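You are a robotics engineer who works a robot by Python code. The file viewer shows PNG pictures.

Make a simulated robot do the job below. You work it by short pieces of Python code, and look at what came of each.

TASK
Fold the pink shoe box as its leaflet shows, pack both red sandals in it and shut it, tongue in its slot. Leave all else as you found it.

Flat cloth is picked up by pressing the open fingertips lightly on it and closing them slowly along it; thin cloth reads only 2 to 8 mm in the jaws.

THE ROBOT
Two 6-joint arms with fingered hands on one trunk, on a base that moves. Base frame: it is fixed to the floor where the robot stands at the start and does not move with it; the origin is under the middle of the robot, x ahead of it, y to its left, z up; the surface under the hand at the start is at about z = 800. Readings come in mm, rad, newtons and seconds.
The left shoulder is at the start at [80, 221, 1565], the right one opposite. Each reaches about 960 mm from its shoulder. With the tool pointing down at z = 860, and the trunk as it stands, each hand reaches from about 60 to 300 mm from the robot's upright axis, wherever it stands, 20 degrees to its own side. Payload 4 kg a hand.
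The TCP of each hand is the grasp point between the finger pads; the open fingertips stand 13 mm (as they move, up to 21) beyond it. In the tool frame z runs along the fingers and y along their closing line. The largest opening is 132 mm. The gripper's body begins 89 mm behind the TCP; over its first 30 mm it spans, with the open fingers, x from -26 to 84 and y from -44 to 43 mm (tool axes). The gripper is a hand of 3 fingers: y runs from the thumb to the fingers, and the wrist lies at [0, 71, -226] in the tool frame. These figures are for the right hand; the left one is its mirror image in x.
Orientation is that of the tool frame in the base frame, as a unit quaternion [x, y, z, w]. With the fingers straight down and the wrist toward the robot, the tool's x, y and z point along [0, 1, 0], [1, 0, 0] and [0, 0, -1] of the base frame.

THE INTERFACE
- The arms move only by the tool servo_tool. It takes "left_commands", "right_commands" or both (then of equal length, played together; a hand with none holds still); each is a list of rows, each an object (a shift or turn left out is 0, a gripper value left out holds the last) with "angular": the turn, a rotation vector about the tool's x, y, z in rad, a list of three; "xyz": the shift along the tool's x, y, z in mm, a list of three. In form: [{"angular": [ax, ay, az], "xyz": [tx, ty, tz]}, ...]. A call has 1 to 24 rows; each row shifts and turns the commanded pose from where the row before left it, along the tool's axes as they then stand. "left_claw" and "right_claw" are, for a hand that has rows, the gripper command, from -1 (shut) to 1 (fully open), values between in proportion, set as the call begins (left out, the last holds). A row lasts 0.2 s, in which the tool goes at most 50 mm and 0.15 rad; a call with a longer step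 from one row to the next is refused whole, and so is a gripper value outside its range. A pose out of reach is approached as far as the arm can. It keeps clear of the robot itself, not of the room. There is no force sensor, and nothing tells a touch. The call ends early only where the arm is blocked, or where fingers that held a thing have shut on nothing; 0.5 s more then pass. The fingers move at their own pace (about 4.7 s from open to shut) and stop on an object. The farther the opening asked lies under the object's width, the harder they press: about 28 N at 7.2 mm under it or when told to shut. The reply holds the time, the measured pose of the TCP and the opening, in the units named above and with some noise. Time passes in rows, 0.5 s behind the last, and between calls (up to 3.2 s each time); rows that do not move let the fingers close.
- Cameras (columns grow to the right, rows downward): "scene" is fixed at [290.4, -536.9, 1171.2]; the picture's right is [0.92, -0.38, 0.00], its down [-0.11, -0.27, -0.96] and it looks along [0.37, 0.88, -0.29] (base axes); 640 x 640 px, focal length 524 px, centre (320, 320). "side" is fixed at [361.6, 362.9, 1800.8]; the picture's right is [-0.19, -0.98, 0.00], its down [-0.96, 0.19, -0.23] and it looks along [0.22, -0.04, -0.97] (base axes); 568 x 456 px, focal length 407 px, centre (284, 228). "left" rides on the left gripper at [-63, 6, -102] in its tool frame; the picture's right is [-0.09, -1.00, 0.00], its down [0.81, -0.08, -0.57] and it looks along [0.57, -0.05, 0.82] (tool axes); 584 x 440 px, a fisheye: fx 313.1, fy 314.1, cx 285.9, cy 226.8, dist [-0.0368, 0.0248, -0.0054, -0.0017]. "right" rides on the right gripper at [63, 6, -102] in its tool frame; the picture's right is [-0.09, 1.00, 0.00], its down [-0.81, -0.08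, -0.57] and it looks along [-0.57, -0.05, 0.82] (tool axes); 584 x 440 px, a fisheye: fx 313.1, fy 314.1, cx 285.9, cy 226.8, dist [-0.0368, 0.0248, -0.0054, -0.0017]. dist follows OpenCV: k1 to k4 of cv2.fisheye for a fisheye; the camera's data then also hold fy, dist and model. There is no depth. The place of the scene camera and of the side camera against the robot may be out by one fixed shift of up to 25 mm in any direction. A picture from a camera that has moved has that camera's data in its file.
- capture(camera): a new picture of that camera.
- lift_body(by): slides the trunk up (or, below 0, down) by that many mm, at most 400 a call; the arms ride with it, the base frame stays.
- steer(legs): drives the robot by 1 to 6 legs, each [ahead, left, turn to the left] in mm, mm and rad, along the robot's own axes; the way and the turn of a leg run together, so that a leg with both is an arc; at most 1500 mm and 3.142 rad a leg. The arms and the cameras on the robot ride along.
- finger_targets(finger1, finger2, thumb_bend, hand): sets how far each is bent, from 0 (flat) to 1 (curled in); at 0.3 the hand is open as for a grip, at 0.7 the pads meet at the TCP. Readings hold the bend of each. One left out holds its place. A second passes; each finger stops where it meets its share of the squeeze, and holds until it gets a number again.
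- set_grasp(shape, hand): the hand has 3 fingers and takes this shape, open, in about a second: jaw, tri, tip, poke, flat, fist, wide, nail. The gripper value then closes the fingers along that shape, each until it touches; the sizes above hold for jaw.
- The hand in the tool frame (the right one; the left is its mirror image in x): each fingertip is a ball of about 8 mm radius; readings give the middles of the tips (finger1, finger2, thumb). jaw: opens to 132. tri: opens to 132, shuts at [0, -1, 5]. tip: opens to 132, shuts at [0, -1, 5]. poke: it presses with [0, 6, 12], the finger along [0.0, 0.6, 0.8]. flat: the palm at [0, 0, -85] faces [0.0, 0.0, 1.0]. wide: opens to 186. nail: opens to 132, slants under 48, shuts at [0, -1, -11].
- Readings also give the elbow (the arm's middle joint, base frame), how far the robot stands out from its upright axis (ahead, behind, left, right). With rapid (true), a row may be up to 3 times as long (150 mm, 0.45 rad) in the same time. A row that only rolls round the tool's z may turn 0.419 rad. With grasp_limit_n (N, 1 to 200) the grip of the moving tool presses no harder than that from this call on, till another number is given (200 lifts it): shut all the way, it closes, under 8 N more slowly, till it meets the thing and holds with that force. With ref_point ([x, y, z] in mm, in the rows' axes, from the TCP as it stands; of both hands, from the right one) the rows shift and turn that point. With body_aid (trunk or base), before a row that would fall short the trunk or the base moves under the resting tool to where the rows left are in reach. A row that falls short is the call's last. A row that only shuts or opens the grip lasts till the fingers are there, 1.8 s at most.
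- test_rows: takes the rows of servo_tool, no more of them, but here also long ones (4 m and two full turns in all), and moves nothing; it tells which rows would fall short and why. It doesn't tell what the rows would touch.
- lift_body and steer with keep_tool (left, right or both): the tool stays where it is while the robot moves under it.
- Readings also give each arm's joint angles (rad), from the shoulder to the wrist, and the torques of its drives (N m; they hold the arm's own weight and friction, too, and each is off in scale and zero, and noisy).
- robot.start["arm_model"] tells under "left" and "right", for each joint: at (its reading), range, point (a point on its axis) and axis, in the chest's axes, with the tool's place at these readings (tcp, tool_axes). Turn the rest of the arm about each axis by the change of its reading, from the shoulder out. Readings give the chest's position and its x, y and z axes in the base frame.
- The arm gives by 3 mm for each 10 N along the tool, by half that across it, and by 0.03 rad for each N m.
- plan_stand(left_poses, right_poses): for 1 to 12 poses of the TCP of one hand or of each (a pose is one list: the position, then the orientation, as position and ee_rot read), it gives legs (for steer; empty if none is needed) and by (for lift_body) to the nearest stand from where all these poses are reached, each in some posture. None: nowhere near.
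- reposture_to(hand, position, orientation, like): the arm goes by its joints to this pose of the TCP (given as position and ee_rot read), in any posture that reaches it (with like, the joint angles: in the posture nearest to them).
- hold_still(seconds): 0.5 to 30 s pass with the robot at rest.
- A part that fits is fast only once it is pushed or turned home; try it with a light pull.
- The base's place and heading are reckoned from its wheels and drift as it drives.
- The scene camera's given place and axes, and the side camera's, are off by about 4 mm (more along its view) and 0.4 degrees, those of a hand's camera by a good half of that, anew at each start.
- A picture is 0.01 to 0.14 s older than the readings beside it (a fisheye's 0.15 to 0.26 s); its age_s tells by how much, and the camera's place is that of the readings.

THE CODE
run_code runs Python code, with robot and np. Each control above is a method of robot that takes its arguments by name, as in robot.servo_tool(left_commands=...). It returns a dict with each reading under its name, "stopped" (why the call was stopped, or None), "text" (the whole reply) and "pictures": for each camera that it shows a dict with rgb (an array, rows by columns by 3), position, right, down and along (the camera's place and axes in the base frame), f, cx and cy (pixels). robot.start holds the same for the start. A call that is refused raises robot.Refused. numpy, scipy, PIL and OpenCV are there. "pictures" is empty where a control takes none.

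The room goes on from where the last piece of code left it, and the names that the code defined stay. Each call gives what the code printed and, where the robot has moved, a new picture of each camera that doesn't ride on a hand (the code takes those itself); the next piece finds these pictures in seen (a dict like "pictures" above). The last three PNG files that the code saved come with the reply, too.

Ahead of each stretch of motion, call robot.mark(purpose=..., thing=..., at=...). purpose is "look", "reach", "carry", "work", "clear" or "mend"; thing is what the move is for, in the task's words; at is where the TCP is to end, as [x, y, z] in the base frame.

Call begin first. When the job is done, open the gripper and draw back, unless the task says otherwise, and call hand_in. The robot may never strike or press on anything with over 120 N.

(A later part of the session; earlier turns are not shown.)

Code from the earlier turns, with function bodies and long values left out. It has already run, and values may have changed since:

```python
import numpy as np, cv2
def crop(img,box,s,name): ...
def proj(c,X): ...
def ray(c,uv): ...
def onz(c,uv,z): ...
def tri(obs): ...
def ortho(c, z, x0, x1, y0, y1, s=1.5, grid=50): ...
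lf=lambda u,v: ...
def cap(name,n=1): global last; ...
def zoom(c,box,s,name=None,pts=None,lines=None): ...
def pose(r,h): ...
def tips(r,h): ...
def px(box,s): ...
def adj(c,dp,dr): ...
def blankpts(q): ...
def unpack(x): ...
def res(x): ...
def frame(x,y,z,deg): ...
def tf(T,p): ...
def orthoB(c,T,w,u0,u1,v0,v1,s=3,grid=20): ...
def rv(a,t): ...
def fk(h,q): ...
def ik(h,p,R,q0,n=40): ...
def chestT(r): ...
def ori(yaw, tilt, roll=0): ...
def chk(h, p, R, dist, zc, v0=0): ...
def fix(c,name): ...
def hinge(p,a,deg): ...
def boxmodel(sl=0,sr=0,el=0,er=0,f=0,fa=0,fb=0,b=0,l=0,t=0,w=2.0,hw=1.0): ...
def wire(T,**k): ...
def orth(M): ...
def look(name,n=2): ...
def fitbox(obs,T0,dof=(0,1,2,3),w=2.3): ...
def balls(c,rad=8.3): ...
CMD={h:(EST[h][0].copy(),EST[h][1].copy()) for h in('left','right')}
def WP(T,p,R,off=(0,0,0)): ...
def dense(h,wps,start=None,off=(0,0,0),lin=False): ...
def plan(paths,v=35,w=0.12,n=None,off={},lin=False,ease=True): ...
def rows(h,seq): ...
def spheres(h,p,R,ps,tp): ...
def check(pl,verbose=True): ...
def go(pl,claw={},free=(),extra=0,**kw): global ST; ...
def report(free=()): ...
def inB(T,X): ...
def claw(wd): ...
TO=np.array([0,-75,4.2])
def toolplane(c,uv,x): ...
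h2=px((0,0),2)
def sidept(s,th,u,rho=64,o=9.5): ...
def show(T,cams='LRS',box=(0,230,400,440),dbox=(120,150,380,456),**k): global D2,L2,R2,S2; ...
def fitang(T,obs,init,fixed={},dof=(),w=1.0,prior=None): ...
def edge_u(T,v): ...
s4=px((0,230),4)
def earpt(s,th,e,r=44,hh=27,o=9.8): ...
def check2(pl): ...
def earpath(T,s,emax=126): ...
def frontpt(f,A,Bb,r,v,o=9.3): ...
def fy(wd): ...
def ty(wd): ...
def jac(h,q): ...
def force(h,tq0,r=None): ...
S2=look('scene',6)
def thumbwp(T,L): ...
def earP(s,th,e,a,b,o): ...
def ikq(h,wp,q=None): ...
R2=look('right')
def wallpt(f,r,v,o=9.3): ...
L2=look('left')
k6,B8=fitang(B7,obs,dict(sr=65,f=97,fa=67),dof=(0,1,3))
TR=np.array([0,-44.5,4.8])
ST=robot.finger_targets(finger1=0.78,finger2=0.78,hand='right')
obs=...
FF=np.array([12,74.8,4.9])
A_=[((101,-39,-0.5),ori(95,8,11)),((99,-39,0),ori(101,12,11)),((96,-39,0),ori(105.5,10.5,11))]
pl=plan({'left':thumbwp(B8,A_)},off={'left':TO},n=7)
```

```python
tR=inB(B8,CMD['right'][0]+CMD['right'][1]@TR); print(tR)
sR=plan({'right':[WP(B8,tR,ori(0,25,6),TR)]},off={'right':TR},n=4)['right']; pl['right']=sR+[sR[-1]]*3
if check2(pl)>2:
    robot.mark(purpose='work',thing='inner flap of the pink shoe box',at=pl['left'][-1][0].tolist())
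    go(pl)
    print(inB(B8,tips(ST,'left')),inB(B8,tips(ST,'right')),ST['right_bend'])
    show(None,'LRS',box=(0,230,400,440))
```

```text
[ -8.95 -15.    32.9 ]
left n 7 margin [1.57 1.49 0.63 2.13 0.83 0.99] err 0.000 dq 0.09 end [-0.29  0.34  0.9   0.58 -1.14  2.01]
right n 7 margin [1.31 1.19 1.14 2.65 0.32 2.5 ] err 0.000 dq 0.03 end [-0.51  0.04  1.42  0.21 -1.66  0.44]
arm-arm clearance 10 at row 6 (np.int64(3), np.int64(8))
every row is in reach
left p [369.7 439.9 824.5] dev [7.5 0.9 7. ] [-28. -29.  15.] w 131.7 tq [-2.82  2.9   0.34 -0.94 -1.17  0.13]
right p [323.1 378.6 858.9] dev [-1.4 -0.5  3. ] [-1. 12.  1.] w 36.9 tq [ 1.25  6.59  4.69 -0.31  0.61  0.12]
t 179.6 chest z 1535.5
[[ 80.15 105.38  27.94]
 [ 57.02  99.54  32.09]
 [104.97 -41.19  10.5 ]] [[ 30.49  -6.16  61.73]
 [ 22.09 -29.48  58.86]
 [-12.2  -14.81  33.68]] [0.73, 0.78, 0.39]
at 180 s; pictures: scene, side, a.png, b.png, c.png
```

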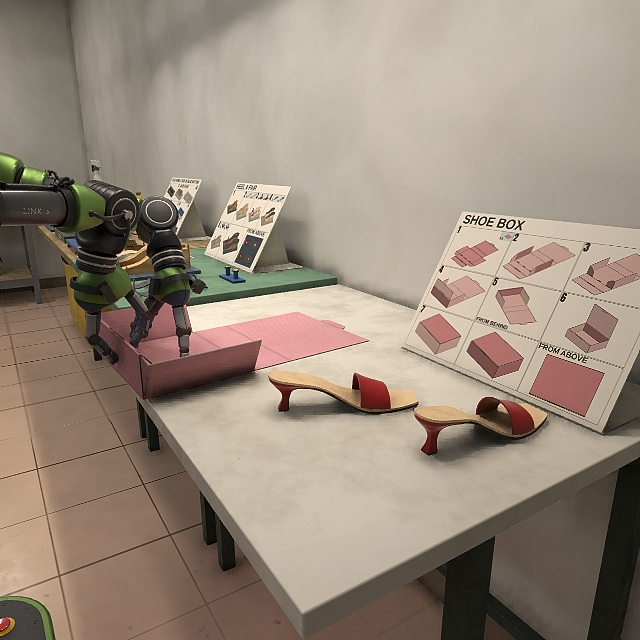

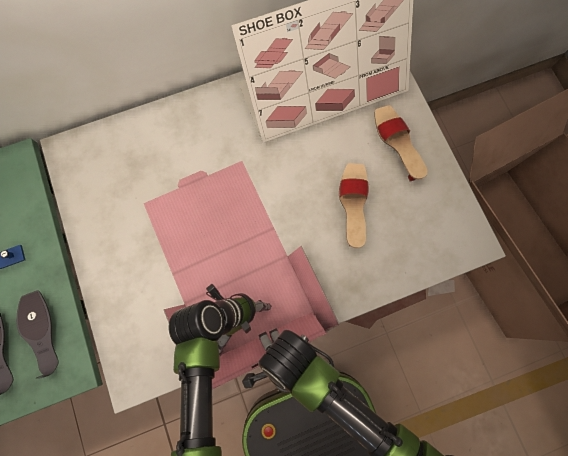

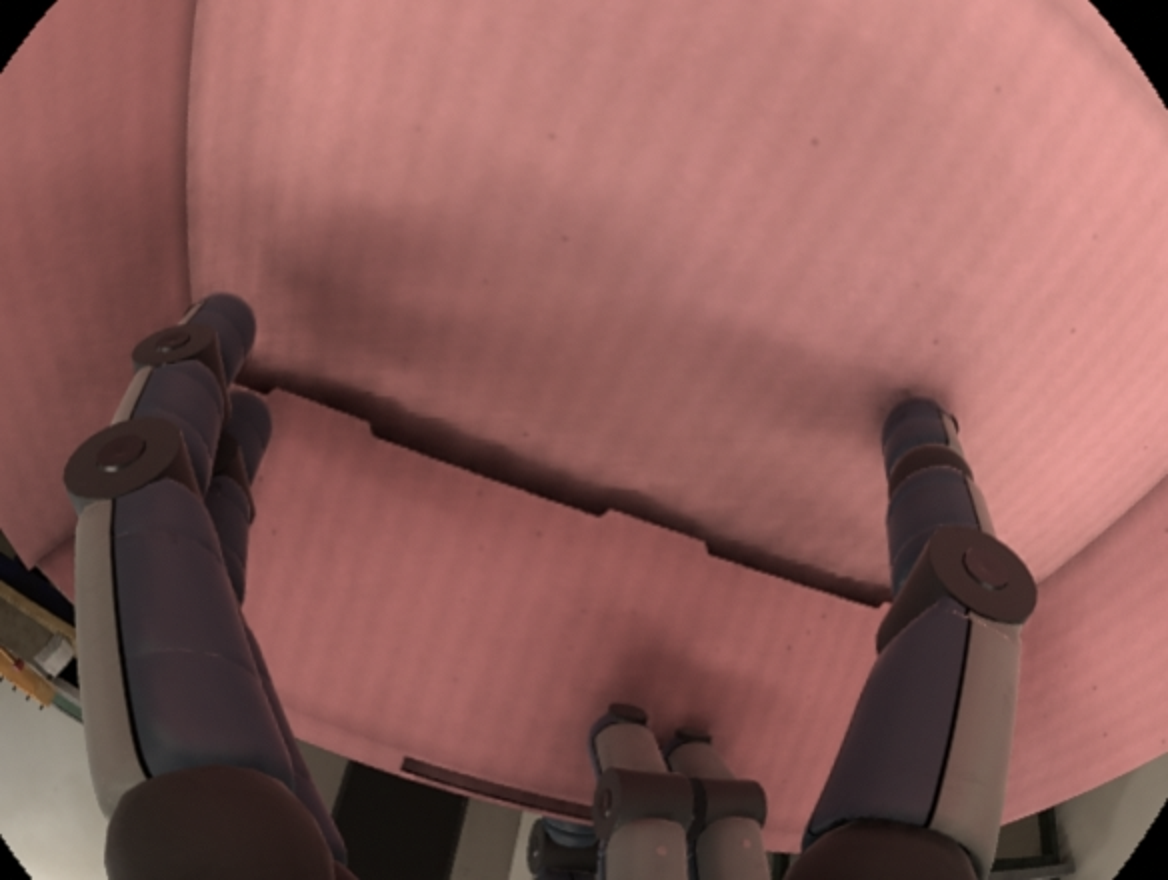

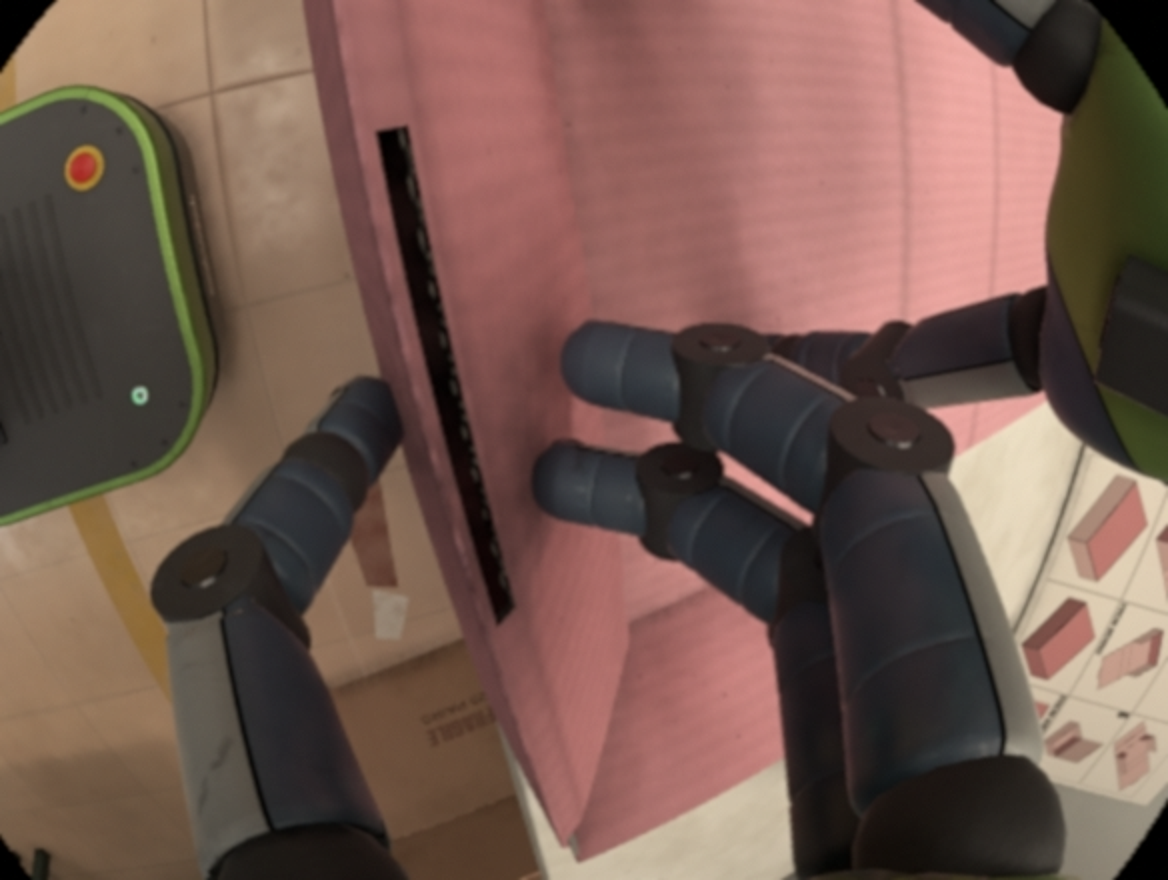

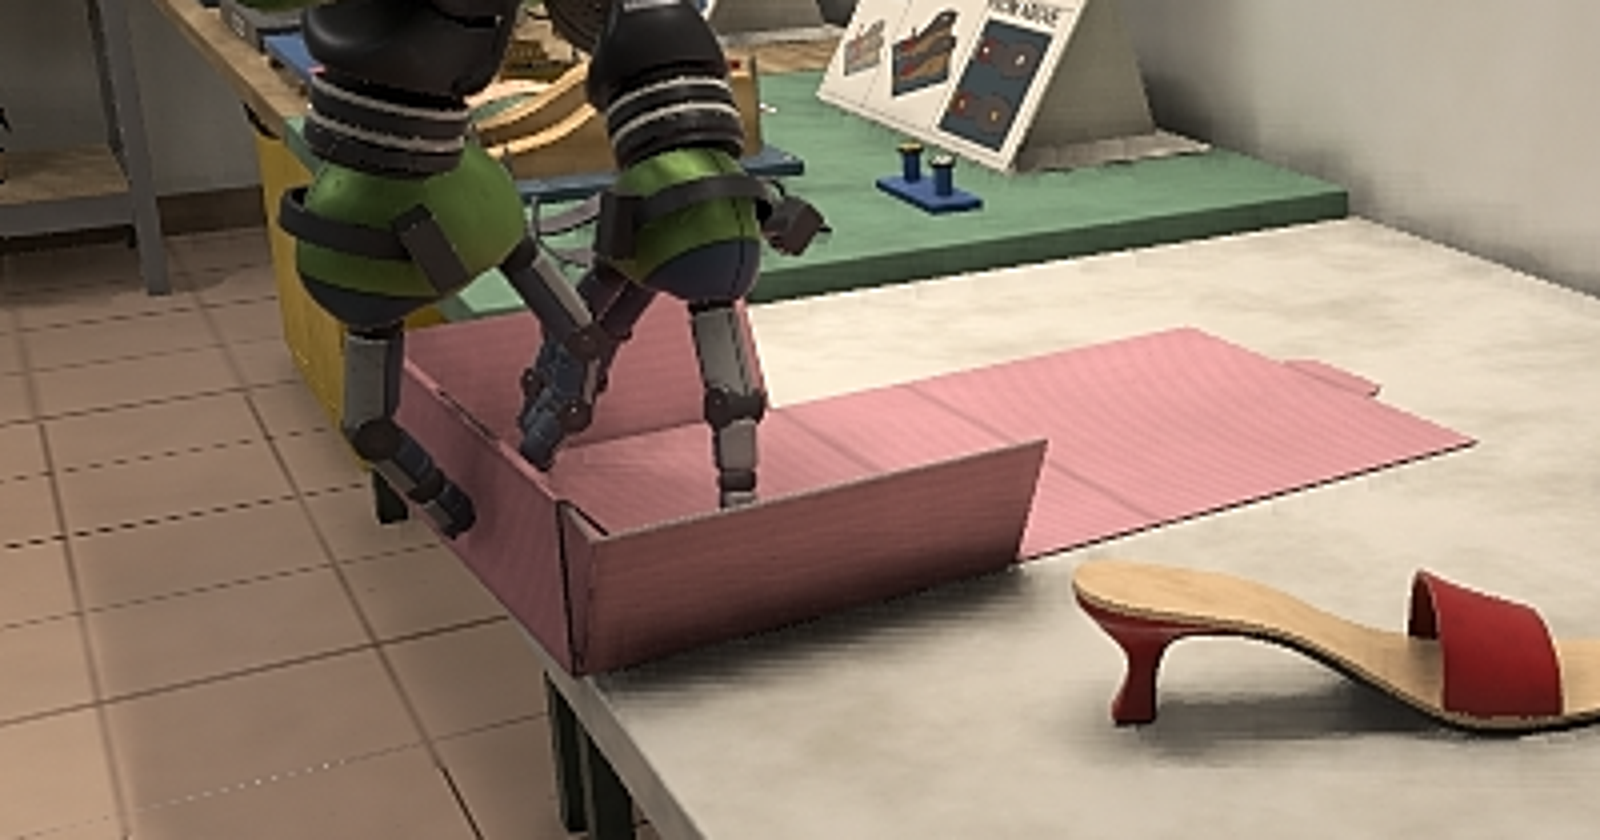

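```python
robot.mark(purpose='work',thing='inner flap of the pink shoe box',at=CMD['right'][0].tolist())
ST=robot.finger_targets(finger1=0.64,finger2=0.64,hand='right'); report()
print(inB(B8,tips(ST,'left')),inB(B8,tips(ST,'right')),ST['right_bend'])
pl=plan({'right':[WP(B8,(-10,-3,33),ori(0,45,5),TR),WP(B8,(-10,28,33),ori(0,66,0),TR)]},off={'right':TR},n=10)
A_=[((97,-39,0),ori(110,6,11))]
pl['left']=plan({'left':thumbwp(B8,A_)},off={'left':TO},n=10)['left']
print(np.array([inB(B8,p+R@FF) for p,R in pl['left']]).round().tolist())
if check2(pl)>0:
    robot.mark(purpose='work',thing='inner flap of the pink shoe box',at=pl['right'][-1][0].tolist())
    go(pl)
    print(inB(B8,tips(ST,'left')),inB(B8,tips(ST,'right')),ST['right_bend'])
show(None,'LRS',box=(0,230,400,440))
```

```text
left p [370.  439.2 823.6] dev [7.8 0.2 6.1] [-25. -30.  13.] w 131.8 tq [-2.18  2.28 -0.79 -0.99 -1.66  0.27]
right p [323.4 378.9 857.9] dev [-1.1 -0.2  2. ] [-3.  6. -2.] w 52.8 tq [ 0.31  8.27  7.01 -0.27  0.45 -0.05]
t 180.6 chest z 1534.8
[[ 80.44 104.64  27.17]
 [ 57.29  98.84  31.26]
 [104.96 -41.95   9.5 ]] [[ 45.86  -6.01  61.09]
 [ 45.93 -29.13  58.2 ]
 [-12.81 -14.35  31.31]] [0.64, 0.64, 0.39]
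[[49.0, 101.0, 28.0], [48.0, 101.0, 26.0], [46.0, 101.0, 25.0], [45.0, 100.0, 24.0], [44.0, 100.0, 22.0], [42.0, 99.0, 21.0], [41.0, 99.0, 20.0], [39.0, 99.0, 18.0], [38.0, 98.0, 17.0], [38.0, 98.0, 17.0]]
left n 10 margin [1.58 1.41 0.9  2.21 0.86 0.97] err 0.000 dq 0.05 end [-0.26  0.26  0.99  0.65 -1.09  2.03]
right n 10 margin [0.87 0.97 0.98 2.44 0.38 1.89] err 0.000 dq 0.12 end [-1.   -0.16  1.47 -0.42 -1.07  1.11]
arm-arm clearance 8 at row 0 (np.int64(3), np.int64(8))
every row is in reach
left p [365.1 437.  819.4] dev [8.6 0.1 7.6] [-17. -29.  -8.] w 131.6 tq [-1.85  1.78 -0.71 -0.95 -1.06  0.47]
right p [287.2 418.  877.9] dev [-1.9  0.5  2.3] [-8.  3. -3.] w 54.2 tq [ 0.55  8.55  8.18 -0.97  1.26 -0.25]
t 183.2 chest z 1534.9
[[ 69.88 102.99  17.84]
 [ 47.1   95.83  21.84]
 [104.63 -40.76   9.16]] [[ 14.24  40.72  91.51]
 [ 14.29  17.41  90.74]
 [-12.03  28.35  30.26]] [0.64, 0.64, 0.39]
at 183 s; pictures: scene, side, a.png, b.png, c.png
```

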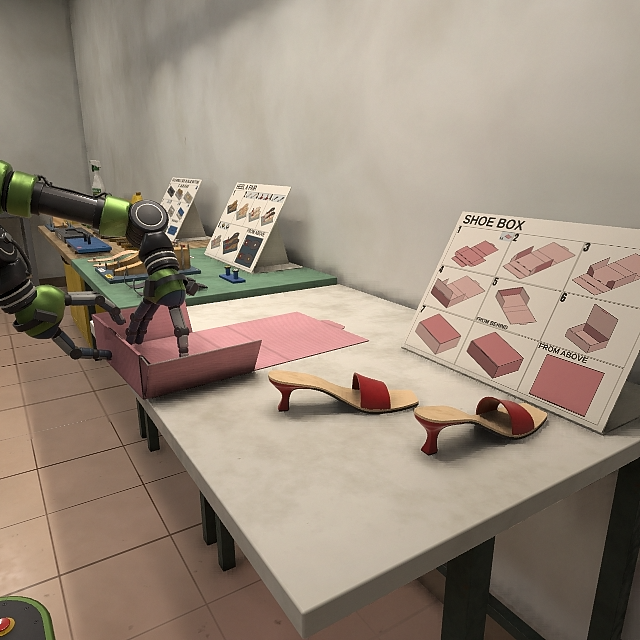

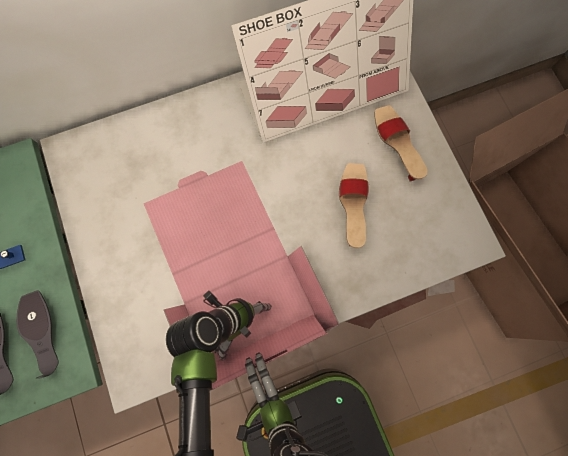

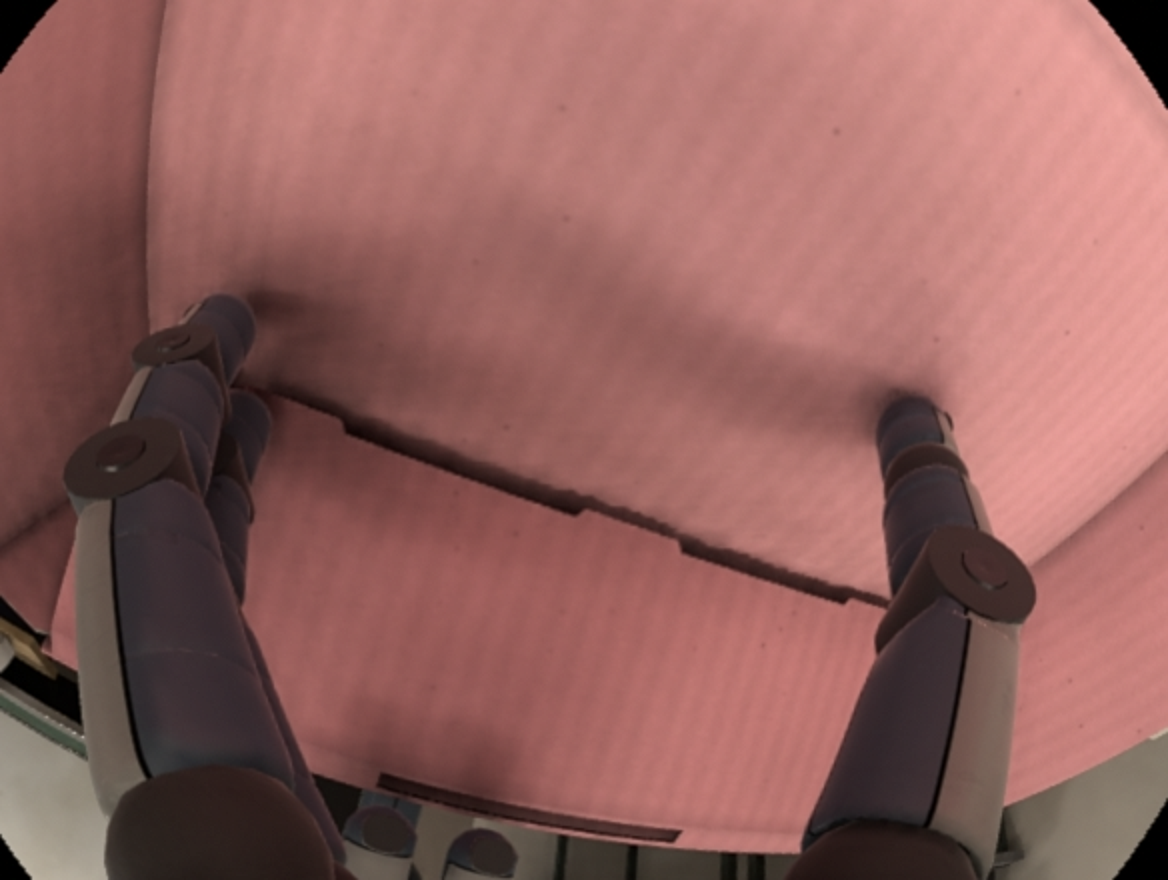

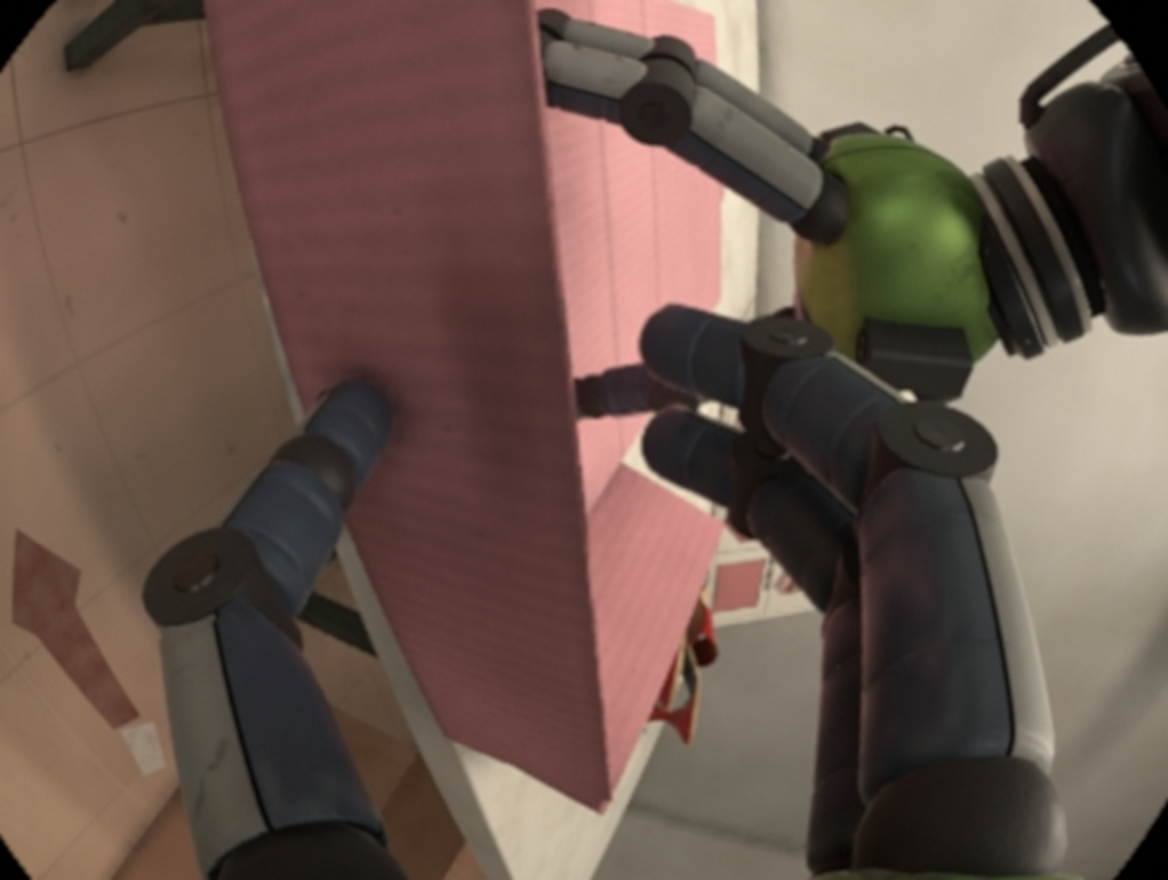

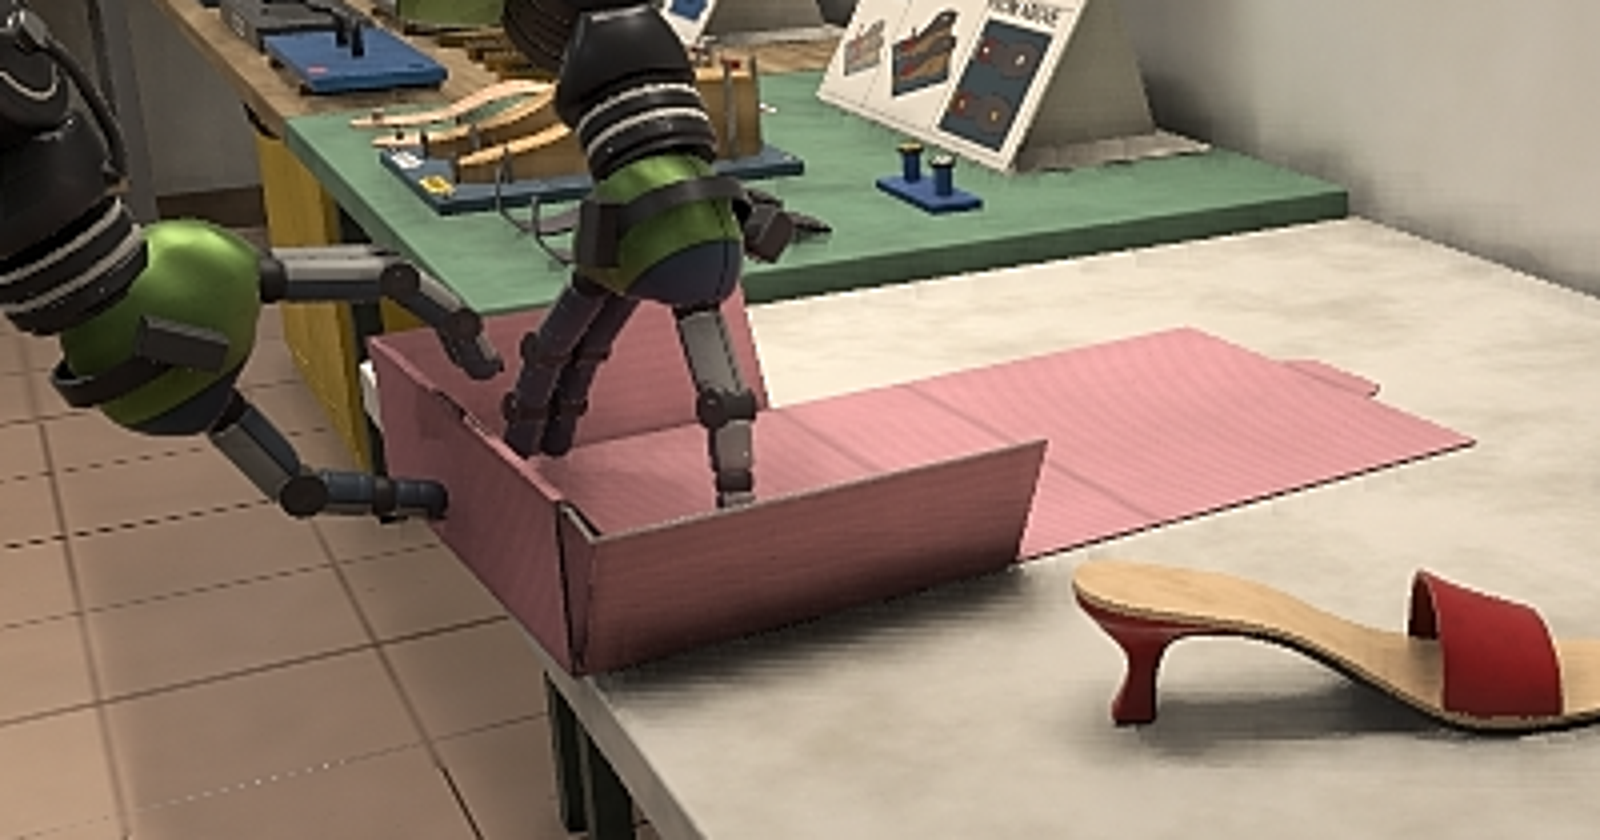

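```python
TL2=[-0.7,9,5.4,0.7,0.1,0]; print(force('left',TL2))
A_=[((78,-42,1.5),ori(104,5,11.5)),((55,-43,1.5),ori(95.5,4.2,12.3)),((33,-43,2.5),ori(87,3.4,13))]
pl=plan({'left':thumbwp(B8,A_),'right':[WP(B8,(-8.5,28,30),ori(0,85,22),TR)]},off={'left':TO,'right':TR},n=10)
print(np.array([inB(B8,p+R@FF) for p,R in pl['left']]).round().tolist())
if check2(pl)>0:
    robot.mark(purpose='work',thing='inner flap of the pink shoe box',at=pl['left'][-1][0].tolist())
    go(pl)
    print(inB(B8,tips(ST,'left')),inB(B8,tips(ST,'right')),ST['right_bend'],force('left',TL2))
show(None,'LRS',box=(0,230,400,440))
```

```text
[ -4.87   3.7  -10.41]
[[36.0, 99.0, 17.0], [34.0, 100.0, 17.0], [33.0, 101.0, 16.0], [32.0, 102.0, 15.0], [31.0, 104.0, 15.0], [31.0, 105.0, 14.0], [31.0, 106.0, 14.0], [31.0, 106.0, 13.0], [31.0, 107.0, 13.0], [31.0, 107.0, 13.0]]
left n 10 margin [1.59 1.4  0.94 2.16 0.69 1.  ] err 0.000 dq 0.04 end [-0.28  0.26  0.97  0.7  -1.32  1.71]
right n 10 margin [0.81 0.91 1.11 1.81 0.98 1.04] err 0.000 dq 0.14 end [-1.06 -0.23  1.27 -1.05 -0.55  1.96]
arm-arm clearance 18 at row 9 (np.int64(0), np.int64(6))
every row is in reach
left p [333.3 429.9 817.9] dev [10.8  1.1  7. ] [-16. -18.  11.] w 131.0 tq [-2.8   0.28 -1.12 -0.09 -2.68  0.75]
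right p [275.3 397.7 869.7] dev [-4.9 -0.4 -1.8] [-6. 19. 12.] w 53.8 tq [ 2.27  6.7   7.45 -1.11 -0.11 -0.07]
t 185.8 chest z 1535.7
[[ 64.85 102.69  13.42]
 [ 40.74 107.17  19.4 ]
 [ 45.95 -43.92  10.94]] [[ -6.9   16.54  89.65]
 [ -6.41  -4.76  80.18]
 [-12.87  30.16  23.52]] [0.64, 0.64, 0.4] [-11.64   4.22  -3.74]
at 186 s; pictures: scene, side, a.png, b.png, c.png
```

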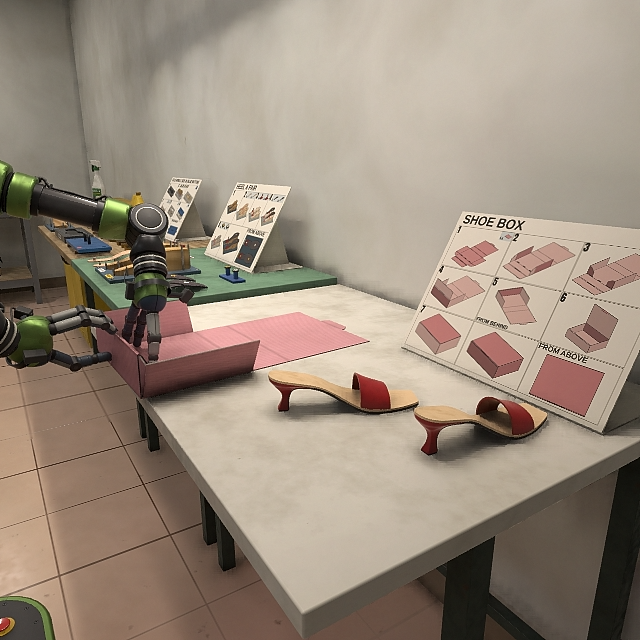

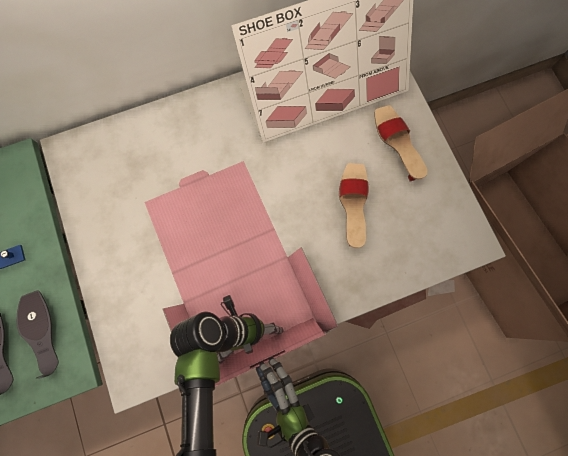

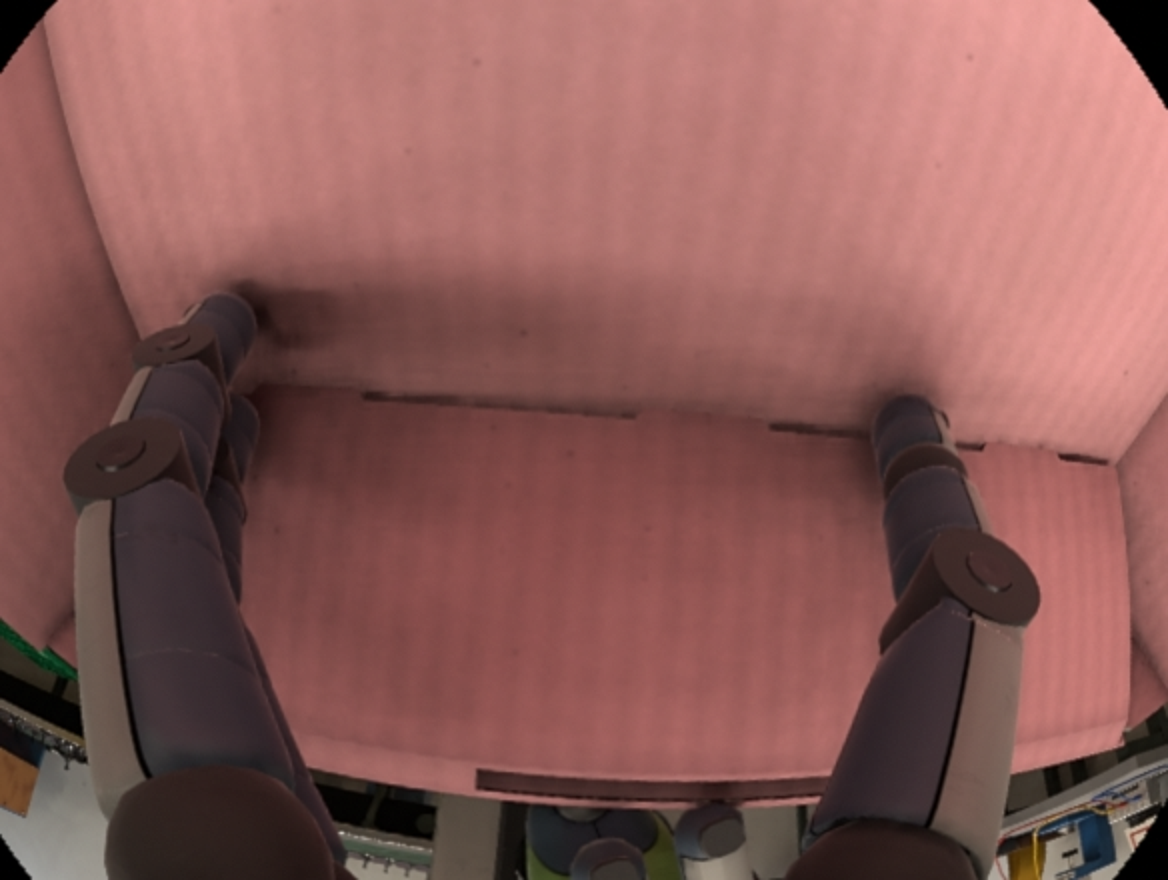

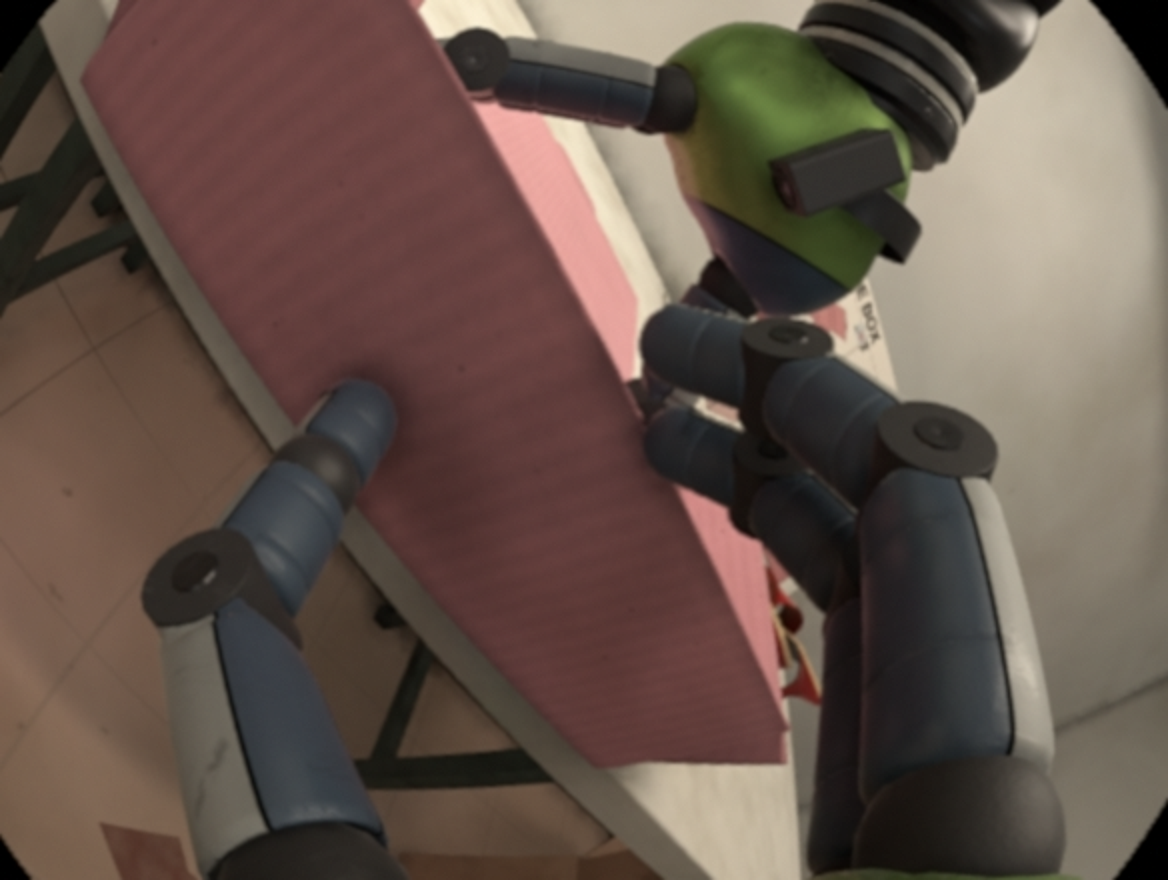

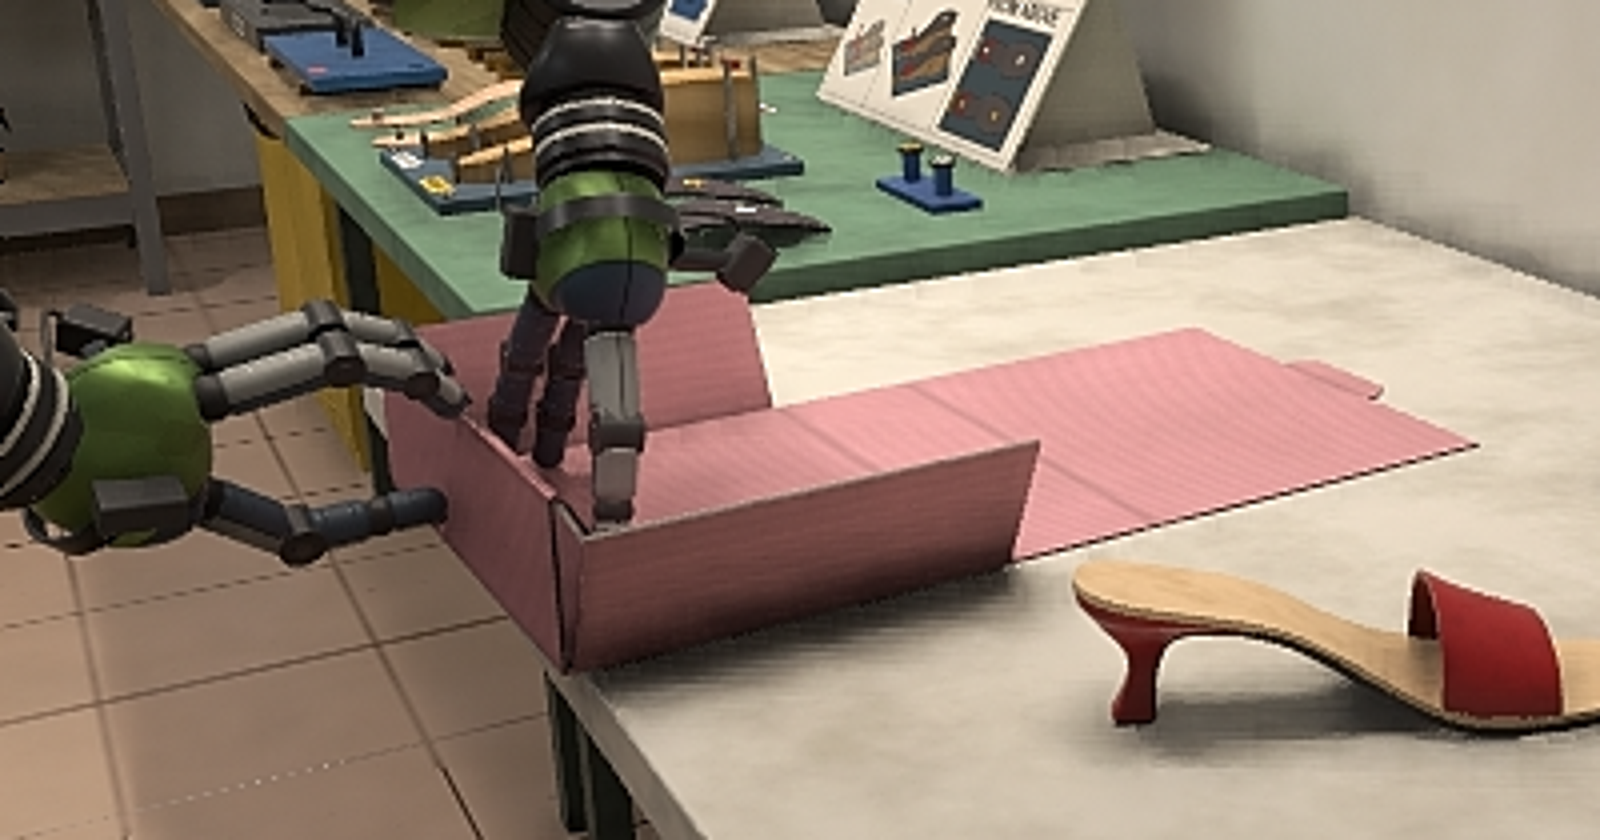

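```python
TR2=np.array([0,-47.5,7]); tR=inB(B8,CMD['right'][0]+CMD['right'][1]@TR2); print(tR)
sR=plan({'right':[WP(B8,tR+[1,0,1],ori(0,90,42),TR2),WP(B8,tR+[6,0,1],ori(0,90,42),TR2)]},off={'right':TR2},n=5)['right']
pl=plan({'left':thumbwp(B8,[((15,-43,8),ori(86.5,2.6,13))])},off={'left':TO},n=9); pl['right']=sR+[sR[-1]]*4
if check2(pl)>0:
    robot.mark(purpose='work',thing='inner flap of the pink shoe box',at=pl['left'][-1][0].tolist())
    go(pl,extra=1)
    print(inB(B8,tips(ST,'left')),inB(B8,tips(ST,'right')),ST['right_bend'],force('left',TL2))
show(None,'LRS',box=(0,230,400,440))
```

```text
[-6.57 29.19 27.05]
left n 9 margin [1.58 1.35 0.94 2.15 0.66 1.27] err 0.000 dq 0.03 end [-0.28  0.2   1.07  0.71 -1.34  1.73]
right n 9 margin [ 0.82  0.91  1.06  0.96  1.5  -0.02] err 0.000 dq 0.33 end [-1.   -0.21  1.1  -1.9  -0.41  3.02]
arm-arm clearance 13 at row 8 (np.int64(16), np.int64(10))
every row is in reach
STOPPED stopped in row 10 (right hand): the arm was blocked; the commanded pose is now the measured one time: 188.3
left_position: [330.0, 427.2, 820.3]
left_ee_rot: [-0.098, 0.991, 0.026, -0.089]
left_grip_width: 131.7
left_shape: jaw
left_bend: [0.3, 0.31, 0.3]
left_fingertips: [[-12.6, 73.2, 4.8], [12.0, 70.3, 7.0], [0.0, -73.5, 5.2]]
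left_joint angles: [-0.295, 0.211, 0.0, 1.084, 0.675, -1.3, 1.758]
left_joint torques: [-0.15, 8.91, 0.5, 3.95, 0.43, -0.14, 0.22]
left_elbow: [39.7, 528.0, 1177.9]
right_position: [270.4, 387.7, 866.7]
right_ee_rot: [0.592, 0.396, 0.668, 0.214]
right_grip_width: 52.4
right_shape: fingers
right_bend: [0.64, 0.59, 0.39]
right_fingertips: [[11.7, 17.5, 5.5], [-12.4, 23.8, 7.0], [0.1, -49.2, 7.9]]
right_joint angles: [-1.059, -0.258, 0.0, 1.18, -1.7, -0.407, 2.782]
right_joint torques: [1.37, 1.11, -0.06, 2.27, 0.86, 0.3, 0.67]
right_elbow: [-14.6, 48.8, 1163.9]
left joints allow a turn about the tool's z of: [1.222, -0.873]
right joints allow a turn about the tool's z of: [0.0, 0.0]
trunk travel left (down, up): [-788.0, 52.0]
robot x, y, heading: [-113.8, 307.6, 0.18]
stands out: [567.0, 290.0, 309.0, 358.0]
chest position: [-114.3, 306.2, 1534.5]
chest axes: [[0.9839, 0.1787, -0.0003], [-0.1787, 0.9839, 0.0011], [0.0005, -0.001, 1.0]]
stopped in row 10 (right hand): the arm was blocked; the commanded pose is now the measured one
[[ 60.28 101.08  18.47]
 [ 35.57  99.03  20.32]
 [ 41.95 -44.77  10.12]] [[-15.4    1.87  87.59]
 [-12.96 -20.83  77.52]
 [-15.48  34.3   28.12]] [0.64, 0.59, 0.39] [-0.72  1.3  -0.95]
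at 188 s; pictures: scene, side, a.png, b.png, c.png
```

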